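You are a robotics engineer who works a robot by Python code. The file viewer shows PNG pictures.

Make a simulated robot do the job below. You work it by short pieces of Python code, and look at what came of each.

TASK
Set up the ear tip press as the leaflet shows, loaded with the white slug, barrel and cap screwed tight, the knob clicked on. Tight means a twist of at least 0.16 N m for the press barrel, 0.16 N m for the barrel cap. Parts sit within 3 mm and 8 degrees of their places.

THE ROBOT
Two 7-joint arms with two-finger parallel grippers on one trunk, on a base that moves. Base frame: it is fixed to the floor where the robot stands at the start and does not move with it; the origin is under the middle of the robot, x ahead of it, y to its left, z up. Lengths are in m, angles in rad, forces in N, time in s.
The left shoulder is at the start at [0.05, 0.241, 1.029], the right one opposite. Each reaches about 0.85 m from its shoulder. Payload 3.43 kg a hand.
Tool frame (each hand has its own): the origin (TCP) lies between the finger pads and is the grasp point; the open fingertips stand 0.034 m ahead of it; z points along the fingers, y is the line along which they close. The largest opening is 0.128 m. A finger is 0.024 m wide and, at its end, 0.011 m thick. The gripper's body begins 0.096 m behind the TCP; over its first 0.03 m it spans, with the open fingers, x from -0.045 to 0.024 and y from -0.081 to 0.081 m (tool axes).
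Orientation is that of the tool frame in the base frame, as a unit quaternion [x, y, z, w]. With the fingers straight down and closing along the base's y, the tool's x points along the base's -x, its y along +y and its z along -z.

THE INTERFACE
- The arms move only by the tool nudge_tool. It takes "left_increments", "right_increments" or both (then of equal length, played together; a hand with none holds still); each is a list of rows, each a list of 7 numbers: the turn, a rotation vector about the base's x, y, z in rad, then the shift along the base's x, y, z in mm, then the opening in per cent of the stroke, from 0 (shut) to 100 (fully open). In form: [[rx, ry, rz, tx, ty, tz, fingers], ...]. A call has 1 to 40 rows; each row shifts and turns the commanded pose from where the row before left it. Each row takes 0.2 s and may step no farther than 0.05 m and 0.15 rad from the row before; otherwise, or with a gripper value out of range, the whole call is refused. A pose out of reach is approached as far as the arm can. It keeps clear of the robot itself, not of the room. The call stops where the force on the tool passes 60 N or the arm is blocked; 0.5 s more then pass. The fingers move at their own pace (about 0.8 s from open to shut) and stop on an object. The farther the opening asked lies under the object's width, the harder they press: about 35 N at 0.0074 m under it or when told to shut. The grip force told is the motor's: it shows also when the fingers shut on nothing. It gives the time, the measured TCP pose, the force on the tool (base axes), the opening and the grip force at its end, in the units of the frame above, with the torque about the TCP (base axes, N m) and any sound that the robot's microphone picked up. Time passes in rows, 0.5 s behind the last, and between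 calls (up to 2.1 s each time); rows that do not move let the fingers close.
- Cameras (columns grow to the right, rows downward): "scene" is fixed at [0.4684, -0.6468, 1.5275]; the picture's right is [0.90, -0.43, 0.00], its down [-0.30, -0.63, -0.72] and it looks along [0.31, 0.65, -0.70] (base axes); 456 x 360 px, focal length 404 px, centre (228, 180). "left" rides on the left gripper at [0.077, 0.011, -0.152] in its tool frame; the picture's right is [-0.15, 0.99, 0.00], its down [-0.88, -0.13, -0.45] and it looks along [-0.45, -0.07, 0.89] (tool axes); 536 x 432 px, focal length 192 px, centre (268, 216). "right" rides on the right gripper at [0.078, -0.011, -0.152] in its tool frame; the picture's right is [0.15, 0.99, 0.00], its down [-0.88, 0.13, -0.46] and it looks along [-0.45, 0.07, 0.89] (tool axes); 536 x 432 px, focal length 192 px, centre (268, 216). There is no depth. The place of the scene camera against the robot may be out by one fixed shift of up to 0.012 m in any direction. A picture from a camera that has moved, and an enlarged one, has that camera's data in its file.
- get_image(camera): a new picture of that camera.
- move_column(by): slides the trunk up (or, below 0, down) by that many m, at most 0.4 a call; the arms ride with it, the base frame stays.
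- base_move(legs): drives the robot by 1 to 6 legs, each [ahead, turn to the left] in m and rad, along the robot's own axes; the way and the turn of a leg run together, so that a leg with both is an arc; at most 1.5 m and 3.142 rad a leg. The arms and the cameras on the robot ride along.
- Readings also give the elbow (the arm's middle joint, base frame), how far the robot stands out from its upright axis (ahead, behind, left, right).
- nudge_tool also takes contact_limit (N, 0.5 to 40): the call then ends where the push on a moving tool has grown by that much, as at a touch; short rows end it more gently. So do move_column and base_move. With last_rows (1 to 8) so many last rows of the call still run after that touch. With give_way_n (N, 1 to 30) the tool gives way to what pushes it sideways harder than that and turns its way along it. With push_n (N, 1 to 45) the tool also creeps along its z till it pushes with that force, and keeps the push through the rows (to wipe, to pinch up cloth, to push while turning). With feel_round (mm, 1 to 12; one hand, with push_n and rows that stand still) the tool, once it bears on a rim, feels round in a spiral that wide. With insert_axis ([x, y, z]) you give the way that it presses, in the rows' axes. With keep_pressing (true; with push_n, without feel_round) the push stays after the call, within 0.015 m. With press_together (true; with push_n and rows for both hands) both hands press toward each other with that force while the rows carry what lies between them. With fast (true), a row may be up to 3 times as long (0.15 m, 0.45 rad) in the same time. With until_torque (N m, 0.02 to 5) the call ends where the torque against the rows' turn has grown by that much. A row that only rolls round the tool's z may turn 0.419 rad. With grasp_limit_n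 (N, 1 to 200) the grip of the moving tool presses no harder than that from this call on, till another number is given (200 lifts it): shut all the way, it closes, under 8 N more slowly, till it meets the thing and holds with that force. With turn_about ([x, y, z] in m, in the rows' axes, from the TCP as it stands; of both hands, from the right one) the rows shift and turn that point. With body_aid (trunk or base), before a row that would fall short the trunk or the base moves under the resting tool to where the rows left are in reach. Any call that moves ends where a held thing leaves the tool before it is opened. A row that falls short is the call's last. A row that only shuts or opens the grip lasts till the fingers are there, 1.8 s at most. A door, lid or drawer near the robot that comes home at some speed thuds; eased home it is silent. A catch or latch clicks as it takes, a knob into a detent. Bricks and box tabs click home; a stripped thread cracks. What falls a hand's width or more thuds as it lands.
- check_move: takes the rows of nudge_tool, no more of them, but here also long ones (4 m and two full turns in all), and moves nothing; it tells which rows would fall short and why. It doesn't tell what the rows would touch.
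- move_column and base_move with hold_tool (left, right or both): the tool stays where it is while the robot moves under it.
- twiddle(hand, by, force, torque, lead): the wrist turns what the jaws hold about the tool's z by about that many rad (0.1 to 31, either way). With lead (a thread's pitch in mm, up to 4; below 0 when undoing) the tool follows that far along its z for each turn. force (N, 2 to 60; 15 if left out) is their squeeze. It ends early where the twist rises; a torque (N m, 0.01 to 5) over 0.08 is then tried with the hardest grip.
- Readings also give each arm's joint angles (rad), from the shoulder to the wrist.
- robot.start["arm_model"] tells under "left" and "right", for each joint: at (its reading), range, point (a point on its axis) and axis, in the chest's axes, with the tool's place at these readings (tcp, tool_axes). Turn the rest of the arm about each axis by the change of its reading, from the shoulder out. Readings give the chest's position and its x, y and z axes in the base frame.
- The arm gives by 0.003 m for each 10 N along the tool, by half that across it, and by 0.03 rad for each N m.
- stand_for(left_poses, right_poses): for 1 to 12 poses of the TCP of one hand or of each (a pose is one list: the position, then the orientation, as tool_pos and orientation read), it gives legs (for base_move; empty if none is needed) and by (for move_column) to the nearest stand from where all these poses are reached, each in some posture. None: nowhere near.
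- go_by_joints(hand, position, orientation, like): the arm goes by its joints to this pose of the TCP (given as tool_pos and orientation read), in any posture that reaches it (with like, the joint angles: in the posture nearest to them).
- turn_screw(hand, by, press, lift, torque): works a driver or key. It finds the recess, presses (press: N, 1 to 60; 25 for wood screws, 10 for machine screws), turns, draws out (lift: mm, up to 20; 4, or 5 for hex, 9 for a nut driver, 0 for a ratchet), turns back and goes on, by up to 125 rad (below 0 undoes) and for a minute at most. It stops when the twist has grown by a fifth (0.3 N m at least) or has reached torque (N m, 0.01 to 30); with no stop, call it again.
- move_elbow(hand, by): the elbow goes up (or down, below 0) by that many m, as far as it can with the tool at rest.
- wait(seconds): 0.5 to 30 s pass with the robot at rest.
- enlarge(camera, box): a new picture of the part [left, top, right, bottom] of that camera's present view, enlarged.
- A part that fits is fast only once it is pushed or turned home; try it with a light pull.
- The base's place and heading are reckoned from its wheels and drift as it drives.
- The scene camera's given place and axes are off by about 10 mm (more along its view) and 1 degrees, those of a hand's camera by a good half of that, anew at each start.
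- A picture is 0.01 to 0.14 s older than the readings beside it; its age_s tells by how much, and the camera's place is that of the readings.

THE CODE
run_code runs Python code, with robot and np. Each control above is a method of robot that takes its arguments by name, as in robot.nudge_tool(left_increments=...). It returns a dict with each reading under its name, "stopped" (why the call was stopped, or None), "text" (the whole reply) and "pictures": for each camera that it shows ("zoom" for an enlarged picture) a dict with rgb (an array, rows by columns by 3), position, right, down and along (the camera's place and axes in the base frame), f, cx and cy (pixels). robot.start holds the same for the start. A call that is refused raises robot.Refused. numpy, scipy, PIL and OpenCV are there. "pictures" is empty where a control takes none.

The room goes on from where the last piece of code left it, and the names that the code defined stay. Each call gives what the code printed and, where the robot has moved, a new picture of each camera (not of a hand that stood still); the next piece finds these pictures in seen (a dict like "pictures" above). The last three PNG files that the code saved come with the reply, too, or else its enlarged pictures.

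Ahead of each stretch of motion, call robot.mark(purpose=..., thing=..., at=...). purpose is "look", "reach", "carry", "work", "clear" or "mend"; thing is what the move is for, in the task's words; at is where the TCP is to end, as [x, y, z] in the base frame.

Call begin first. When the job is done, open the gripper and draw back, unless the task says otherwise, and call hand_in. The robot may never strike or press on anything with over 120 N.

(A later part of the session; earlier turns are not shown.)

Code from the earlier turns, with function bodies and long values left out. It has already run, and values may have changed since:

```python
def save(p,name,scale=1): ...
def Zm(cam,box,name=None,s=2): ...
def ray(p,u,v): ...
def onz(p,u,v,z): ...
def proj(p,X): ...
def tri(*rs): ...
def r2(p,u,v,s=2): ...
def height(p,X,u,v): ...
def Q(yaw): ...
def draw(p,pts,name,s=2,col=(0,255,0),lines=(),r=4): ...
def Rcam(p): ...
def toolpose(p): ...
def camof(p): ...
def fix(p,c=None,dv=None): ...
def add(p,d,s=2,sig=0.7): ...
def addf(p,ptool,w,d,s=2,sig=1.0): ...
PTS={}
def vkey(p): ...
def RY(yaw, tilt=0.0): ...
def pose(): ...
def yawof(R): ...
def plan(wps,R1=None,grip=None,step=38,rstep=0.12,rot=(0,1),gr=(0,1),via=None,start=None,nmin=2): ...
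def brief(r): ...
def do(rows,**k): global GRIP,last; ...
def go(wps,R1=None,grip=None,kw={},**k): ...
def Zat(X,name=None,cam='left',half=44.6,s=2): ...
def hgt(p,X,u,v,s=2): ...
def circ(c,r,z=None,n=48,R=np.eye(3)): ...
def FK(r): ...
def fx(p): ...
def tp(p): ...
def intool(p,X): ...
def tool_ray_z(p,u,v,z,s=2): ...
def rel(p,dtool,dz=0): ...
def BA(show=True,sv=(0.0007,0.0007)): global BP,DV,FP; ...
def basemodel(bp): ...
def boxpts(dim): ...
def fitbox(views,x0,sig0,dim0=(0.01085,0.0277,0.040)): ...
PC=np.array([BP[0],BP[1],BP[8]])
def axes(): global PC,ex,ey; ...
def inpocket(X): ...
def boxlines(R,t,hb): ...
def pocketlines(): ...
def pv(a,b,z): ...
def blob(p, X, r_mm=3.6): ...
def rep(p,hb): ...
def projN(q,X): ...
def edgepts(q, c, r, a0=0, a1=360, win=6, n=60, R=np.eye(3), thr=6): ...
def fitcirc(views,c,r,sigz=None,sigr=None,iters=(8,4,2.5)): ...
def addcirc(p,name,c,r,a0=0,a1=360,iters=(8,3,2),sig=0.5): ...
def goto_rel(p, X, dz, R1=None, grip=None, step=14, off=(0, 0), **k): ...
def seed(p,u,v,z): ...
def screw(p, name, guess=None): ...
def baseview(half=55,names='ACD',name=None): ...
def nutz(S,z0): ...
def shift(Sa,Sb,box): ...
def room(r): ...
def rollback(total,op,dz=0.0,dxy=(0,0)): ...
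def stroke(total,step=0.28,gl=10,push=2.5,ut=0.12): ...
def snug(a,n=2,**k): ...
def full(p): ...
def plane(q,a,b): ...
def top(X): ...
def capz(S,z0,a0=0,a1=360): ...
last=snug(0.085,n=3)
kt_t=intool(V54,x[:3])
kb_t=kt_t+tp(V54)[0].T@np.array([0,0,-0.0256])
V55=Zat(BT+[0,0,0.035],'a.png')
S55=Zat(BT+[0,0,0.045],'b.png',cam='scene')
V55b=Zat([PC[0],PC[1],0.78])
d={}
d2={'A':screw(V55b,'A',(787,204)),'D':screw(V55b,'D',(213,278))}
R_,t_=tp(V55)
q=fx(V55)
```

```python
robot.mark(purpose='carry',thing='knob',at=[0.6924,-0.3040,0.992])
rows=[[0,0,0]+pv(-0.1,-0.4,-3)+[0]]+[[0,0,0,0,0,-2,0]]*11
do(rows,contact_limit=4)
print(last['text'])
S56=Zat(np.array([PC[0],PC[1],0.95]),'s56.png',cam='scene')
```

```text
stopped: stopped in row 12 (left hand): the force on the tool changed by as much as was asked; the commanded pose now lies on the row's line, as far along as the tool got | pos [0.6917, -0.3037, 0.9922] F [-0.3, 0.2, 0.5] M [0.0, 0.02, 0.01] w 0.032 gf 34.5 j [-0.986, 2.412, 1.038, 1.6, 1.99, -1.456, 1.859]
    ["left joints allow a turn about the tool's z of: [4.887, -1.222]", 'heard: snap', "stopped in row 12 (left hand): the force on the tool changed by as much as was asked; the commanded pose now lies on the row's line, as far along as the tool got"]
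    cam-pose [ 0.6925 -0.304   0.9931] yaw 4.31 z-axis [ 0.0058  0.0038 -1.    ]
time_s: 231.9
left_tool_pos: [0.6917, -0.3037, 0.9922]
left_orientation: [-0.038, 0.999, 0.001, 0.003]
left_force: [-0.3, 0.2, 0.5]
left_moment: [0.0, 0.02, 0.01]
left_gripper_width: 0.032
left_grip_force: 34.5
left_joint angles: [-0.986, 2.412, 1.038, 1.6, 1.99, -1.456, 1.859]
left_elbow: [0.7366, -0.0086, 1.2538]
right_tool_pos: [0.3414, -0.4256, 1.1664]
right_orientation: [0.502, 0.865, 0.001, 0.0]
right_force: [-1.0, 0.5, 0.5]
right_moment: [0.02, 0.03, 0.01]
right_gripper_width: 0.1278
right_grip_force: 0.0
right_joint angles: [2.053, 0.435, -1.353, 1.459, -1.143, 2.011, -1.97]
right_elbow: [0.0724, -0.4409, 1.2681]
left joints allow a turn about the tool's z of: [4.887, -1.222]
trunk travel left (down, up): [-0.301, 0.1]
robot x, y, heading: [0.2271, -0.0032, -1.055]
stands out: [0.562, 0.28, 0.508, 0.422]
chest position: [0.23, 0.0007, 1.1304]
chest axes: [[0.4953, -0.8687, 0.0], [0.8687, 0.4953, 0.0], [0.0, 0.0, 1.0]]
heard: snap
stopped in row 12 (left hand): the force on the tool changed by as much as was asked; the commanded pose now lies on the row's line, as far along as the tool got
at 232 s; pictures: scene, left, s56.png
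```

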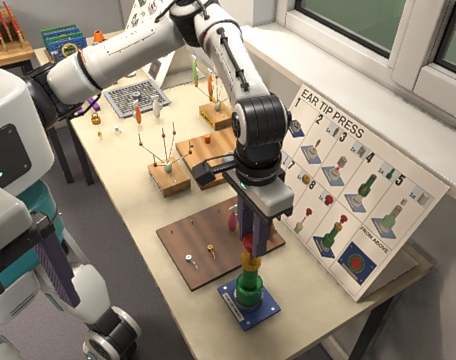

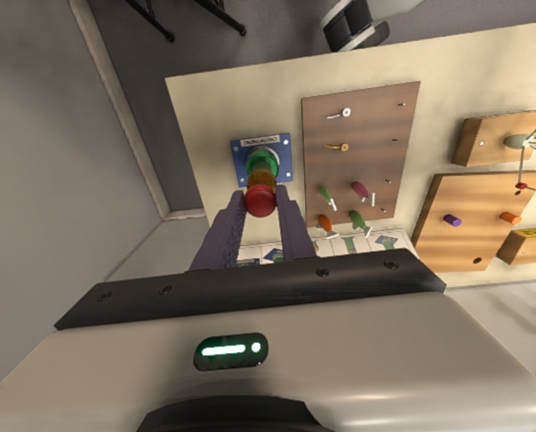

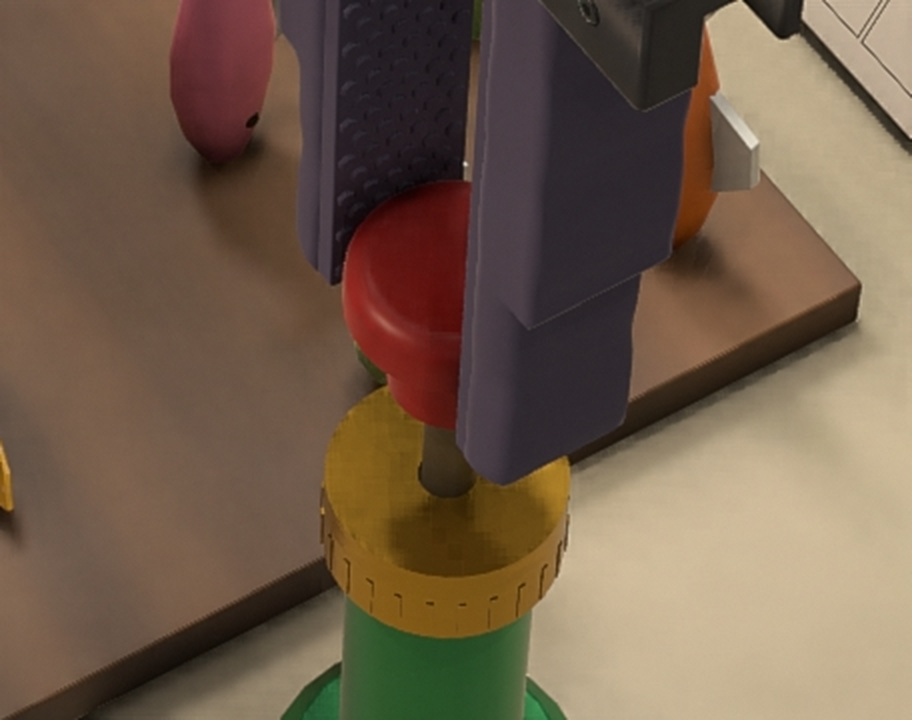

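```python
robot.mark(purpose='work',thing='knob',at=[0.6917,-0.3037,0.991])
do([[0,0,0,0,0,-0.7,0]]*4+[[0,0,0,0,0,0,0]]*2)
zP=last['left_tool_pos'][2]
Va=Zat(np.array([PC[0],PC[1],0.93]),'va.png',half=25)
robot.mark(purpose='work',thing='knob',at=[0.6917,-0.3037,0.998])
do([[0,0,0,0,0,3,0]]*3+[[0,0,0,0,0,0,0]]*2)
Vb=Zat(np.array([PC[0],PC[1],0.93]),'vb.png',half=25)
S57=Zat(np.array([PC[0],PC[1],0.95]),'s57.png',cam='scene')
```

```text
stopped: None | pos [0.6914, -0.3037, 0.992] F [-0.4, 0.6, 4.0] M [-0.02, -0.01, -0.02] w 0.032 gf 34.6 j [-0.986, 2.412, 1.037, 1.6, 1.988, -1.452, 1.861]
    ["left joints allow a turn about the tool's z of: [4.887, -1.222]"]
    cam-pose [ 0.6923 -0.304   0.9929] yaw 4.31 z-axis [ 0.0066  0.003  -1.    ]
stopped: None | pos [0.6913, -0.304, 0.9988] F [-0.6, 0.6, -1.7] M [-0.01, 0.0, -0.02] w 0.032 gf 34.9 j [-0.976, 2.414, 1.04, 1.592, 2.0, -1.468, 1.854]
    ["left joints allow a turn about the tool's z of: [4.887, -1.222]"]
    cam-pose [ 0.692  -0.3032  1.0001] yaw 4.31 z-axis [ 0.0042  0.003  -1.    ]
at 234 s; pictures: scene, left, va.png, vb.png, s57.png
```

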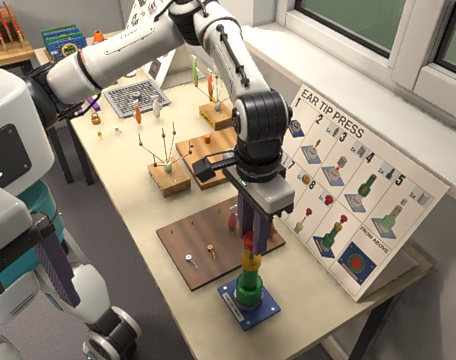

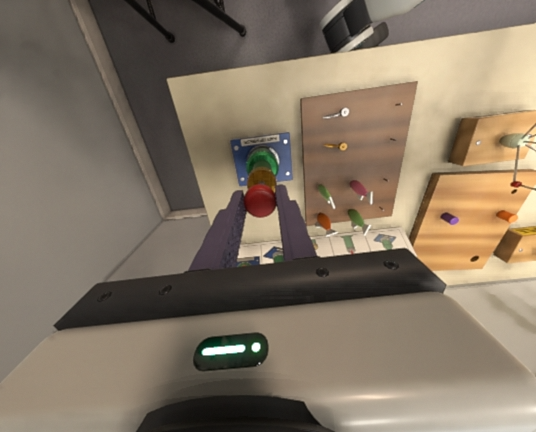

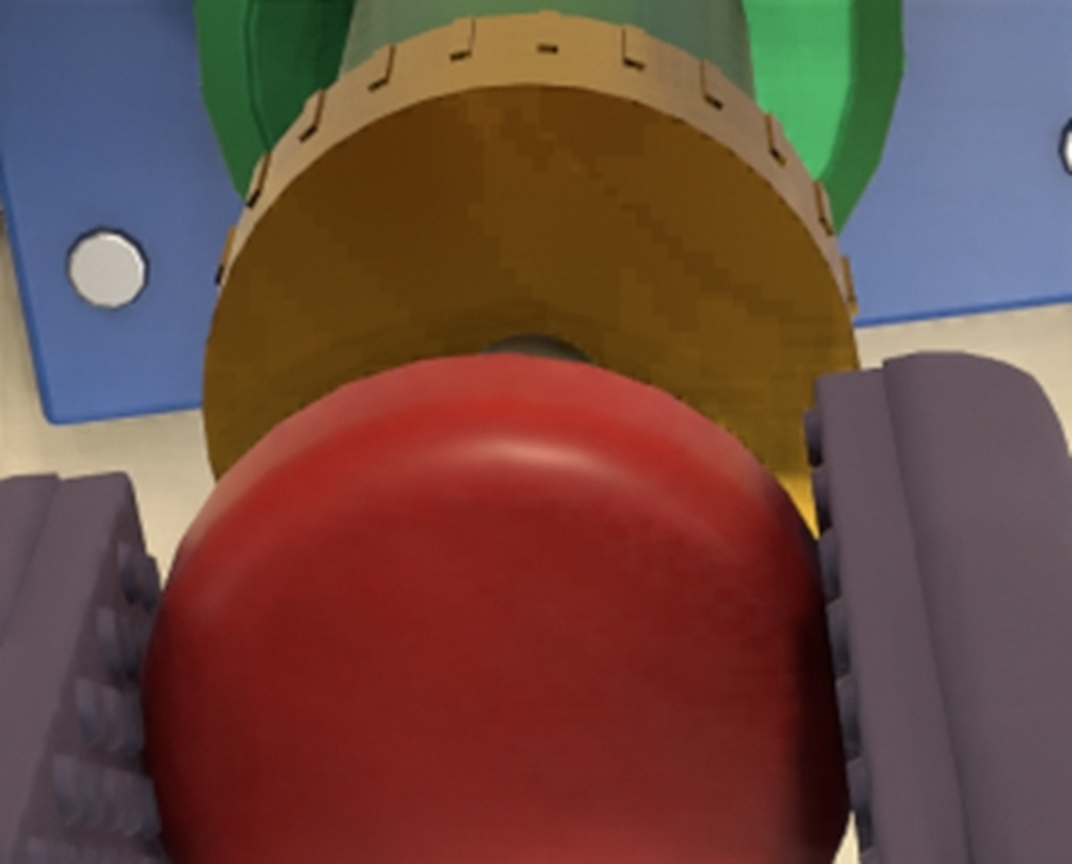

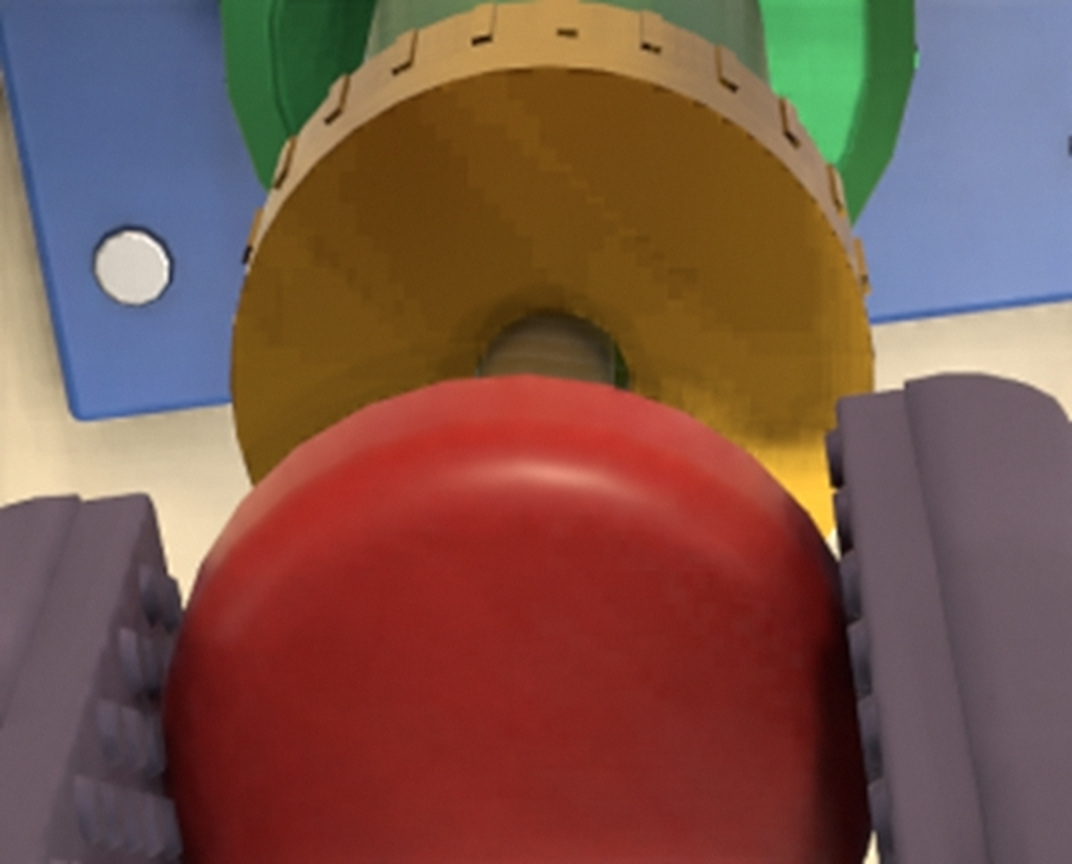

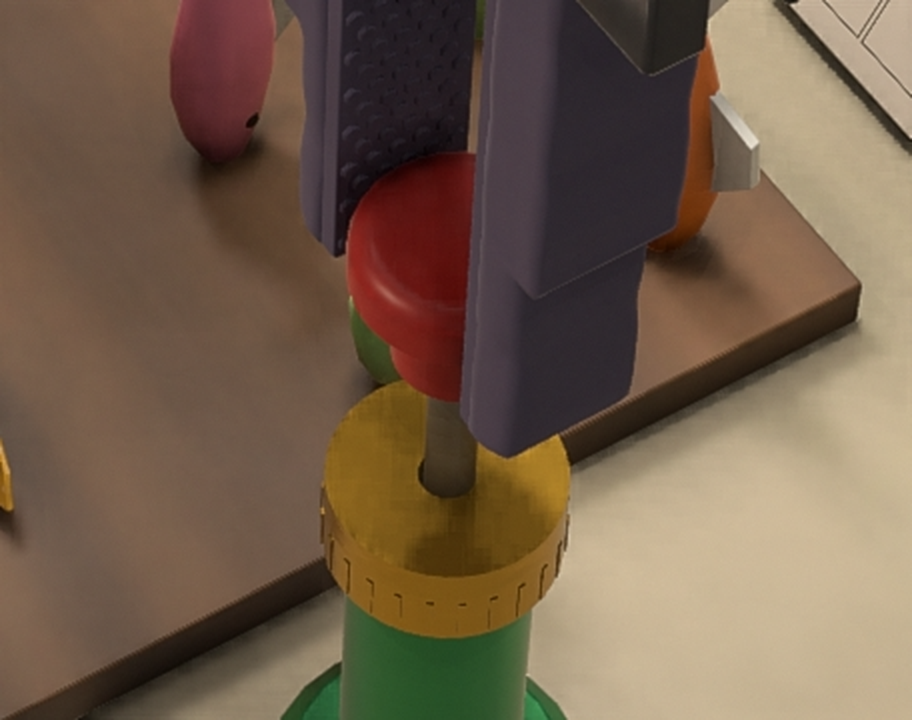

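```python
robot.mark(purpose='work',thing='knob',at=[0.6915,-0.3037,0.992])
do([[0,0,0,0,0,z,0] for z in (-2,-2,-1.5,-1,-1,-0.7)]+[[0,0,0,0,0,0,0]]*3)
print([l for l in last['text'].split('\n') if 'heard' in l or 'mean' in l])
S58=Zat(np.array([PC[0],PC[1],0.95]),'s58.png',cam='scene')
```

```text
stopped: None | pos [0.6915, -0.304, 0.9923] F [-1.2, 1.0, 3.9] M [0.01, 0.02, 0.01] w 0.032 gf 34.9 j [-0.983, 2.412, 1.031, 1.6, 1.991, -1.45, 1.857]
    ["left joints allow a turn about the tool's z of: [4.887, -1.222]"]
    cam-pose [ 0.6921 -0.3018  0.9916] yaw 4.31 z-axis [ 0.0037  0.0019 -1.    ]
['left_mean force: [0.34, 0.47, 3.72]', 'right_mean force: [-0.35, 0.0, 0.35]']
at 236 s; pictures: scene, left, s58.png
```

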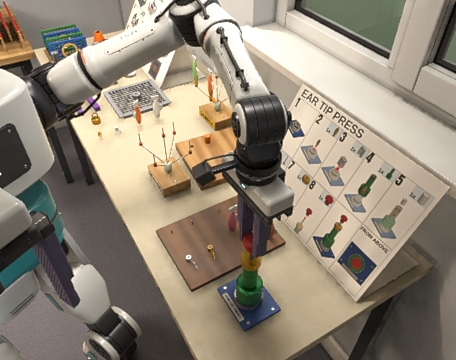

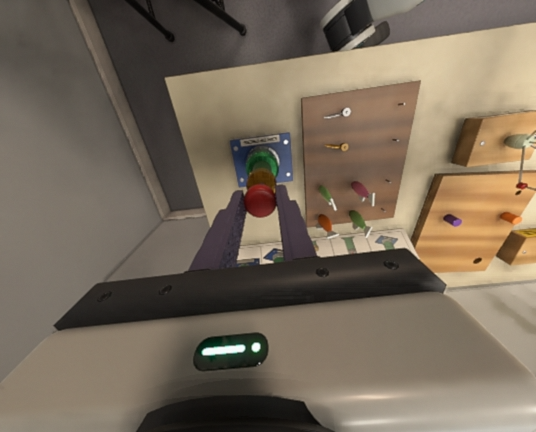

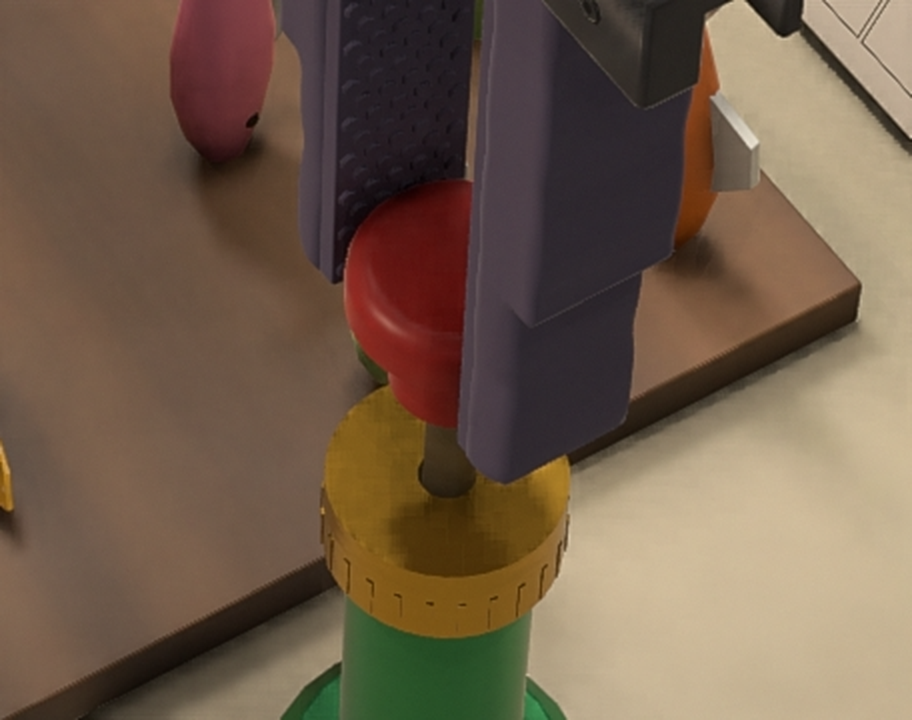

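```python
robot.mark(purpose='clear',thing='knob',at=[0.62,-0.26,1.11])
rows=[[0,0,0,0,0,0,42]]
path=[(0,0,8,46),(0,0,16,52),(0,0,22,62),(-6,4,22,75),(-16,10,20,88),(-22,13,14,100),(-18,11,10,100),(-10,6,6,100)]
rows+=[[0,0,0,x,y,z,g] for x,y,z,g in path]
c=robot.check_move(left_increments=rows); print(c['text'])
if c['text'].startswith('every row is in reach'):
    do(rows)
    print([l for l in last['text'].split('\n') if 'heard' in l])
    S59=Zat(np.array([PC[0],PC[1],0.88]),'s59.png',cam='scene',half=70)
    V59=Zat(np.array([PC[0],PC[1],0.88]),'v59.png',half=44.6)
```

```text
every row is in reach
stopped: None | pos [0.6194, -0.2604, 1.1067] F [0.4, 0.6, 0.4] M [-0.01, 0.04, -0.01] w 0.1281 gf 0.1 j [-0.724, 2.423, 1.138, 1.73, 2.187, -1.648, 2.026]
    ["left joints allow a turn about the tool's z of: [5.061, -1.047]"]
    cam-pose [ 0.6192 -0.2588  1.107 ] yaw 4.42 z-axis [ 0.0059 -0.0014 -1.    ]
[]
at 239 s; pictures: scene, left, s59.png, v59.png
```

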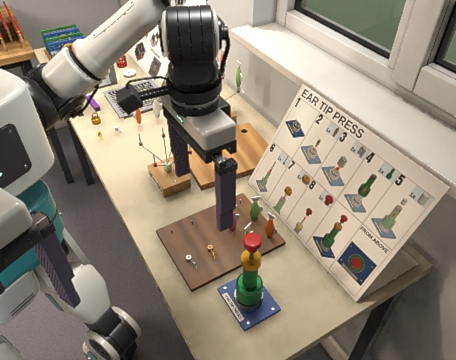

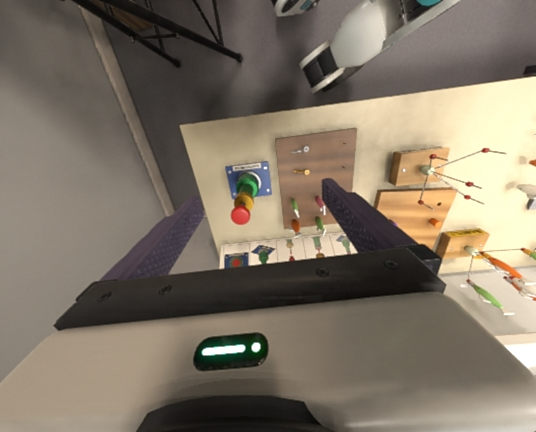

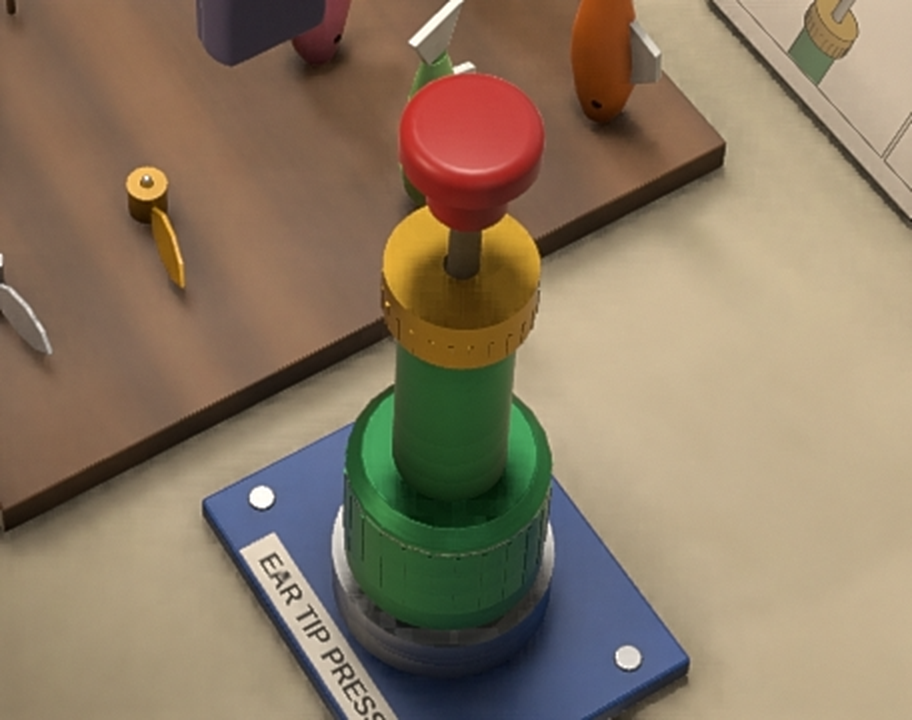

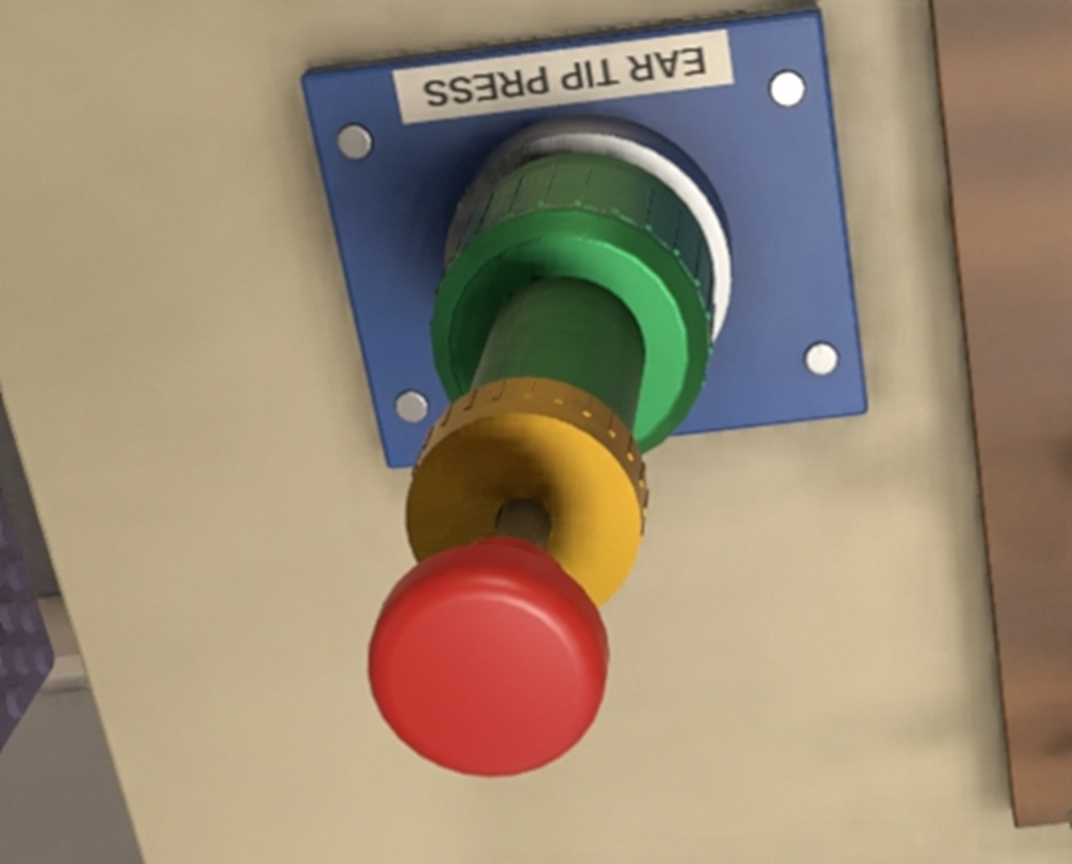

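```python
a=Zm('scene',[290,180,400,290],'leaf.png',2)
b=Zm('scene',[130,90,310,300],'tab.png',2)
save(robot.start['pictures']['scene'],'start.png',2)
```

```text
at 239 s; pictures: leaf.png, tab.png, start.png
```

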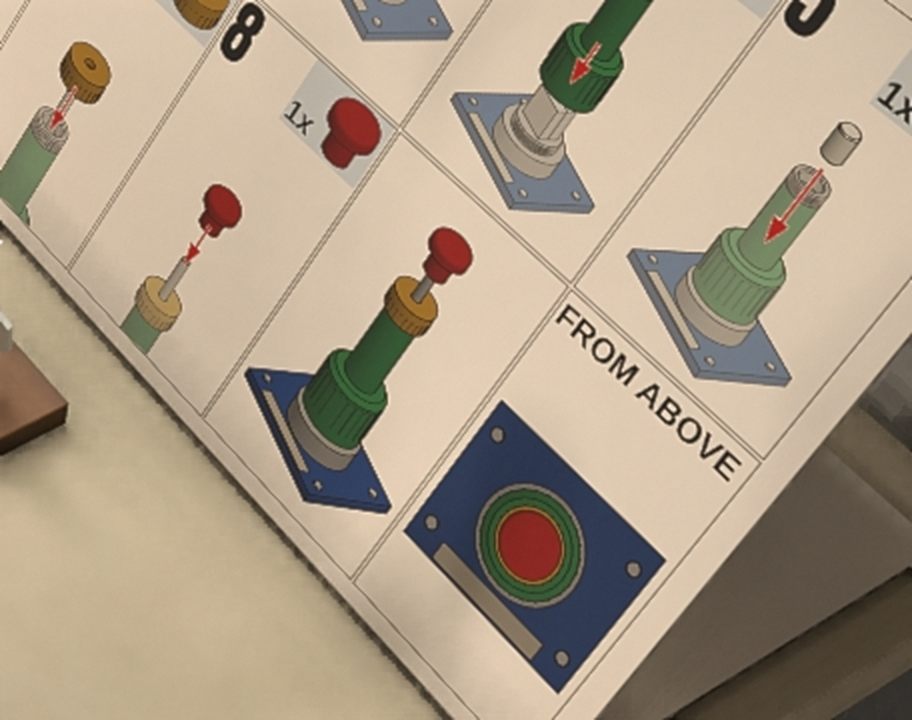

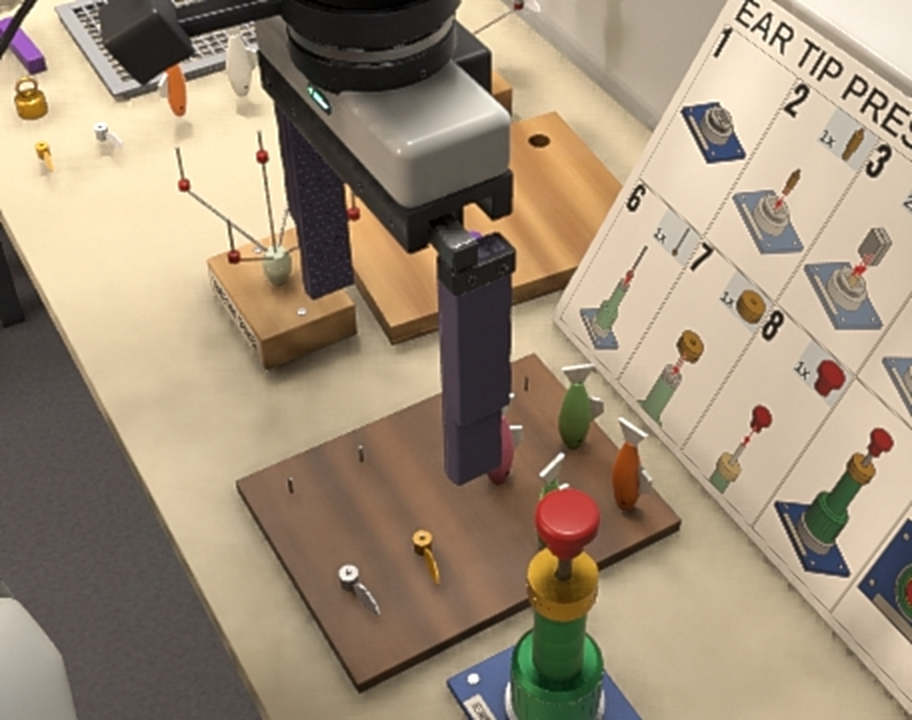

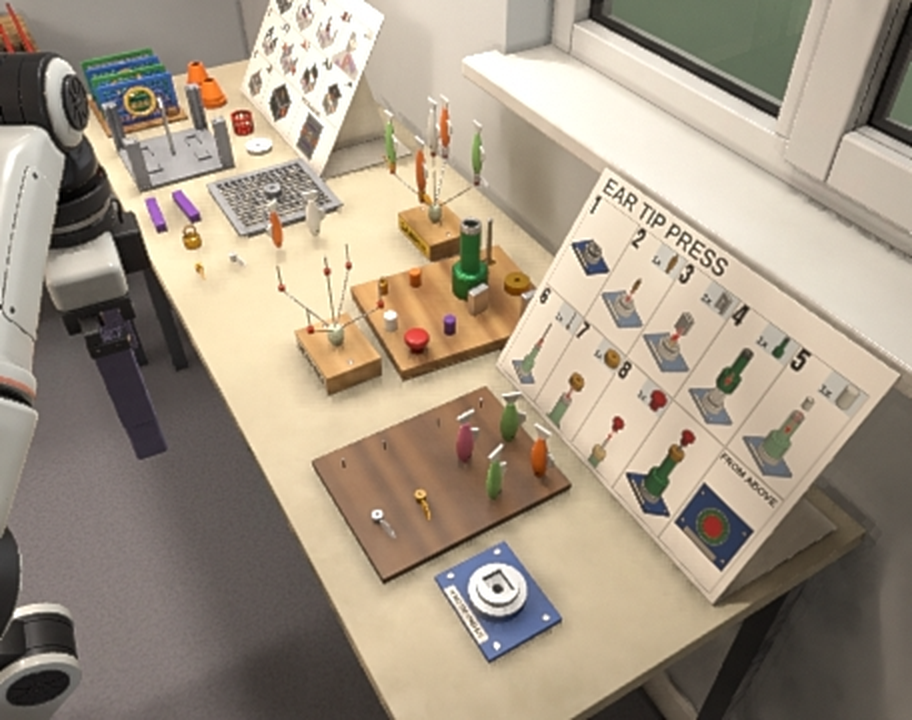

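Request:
hand_in()

```text
Handed in.
```

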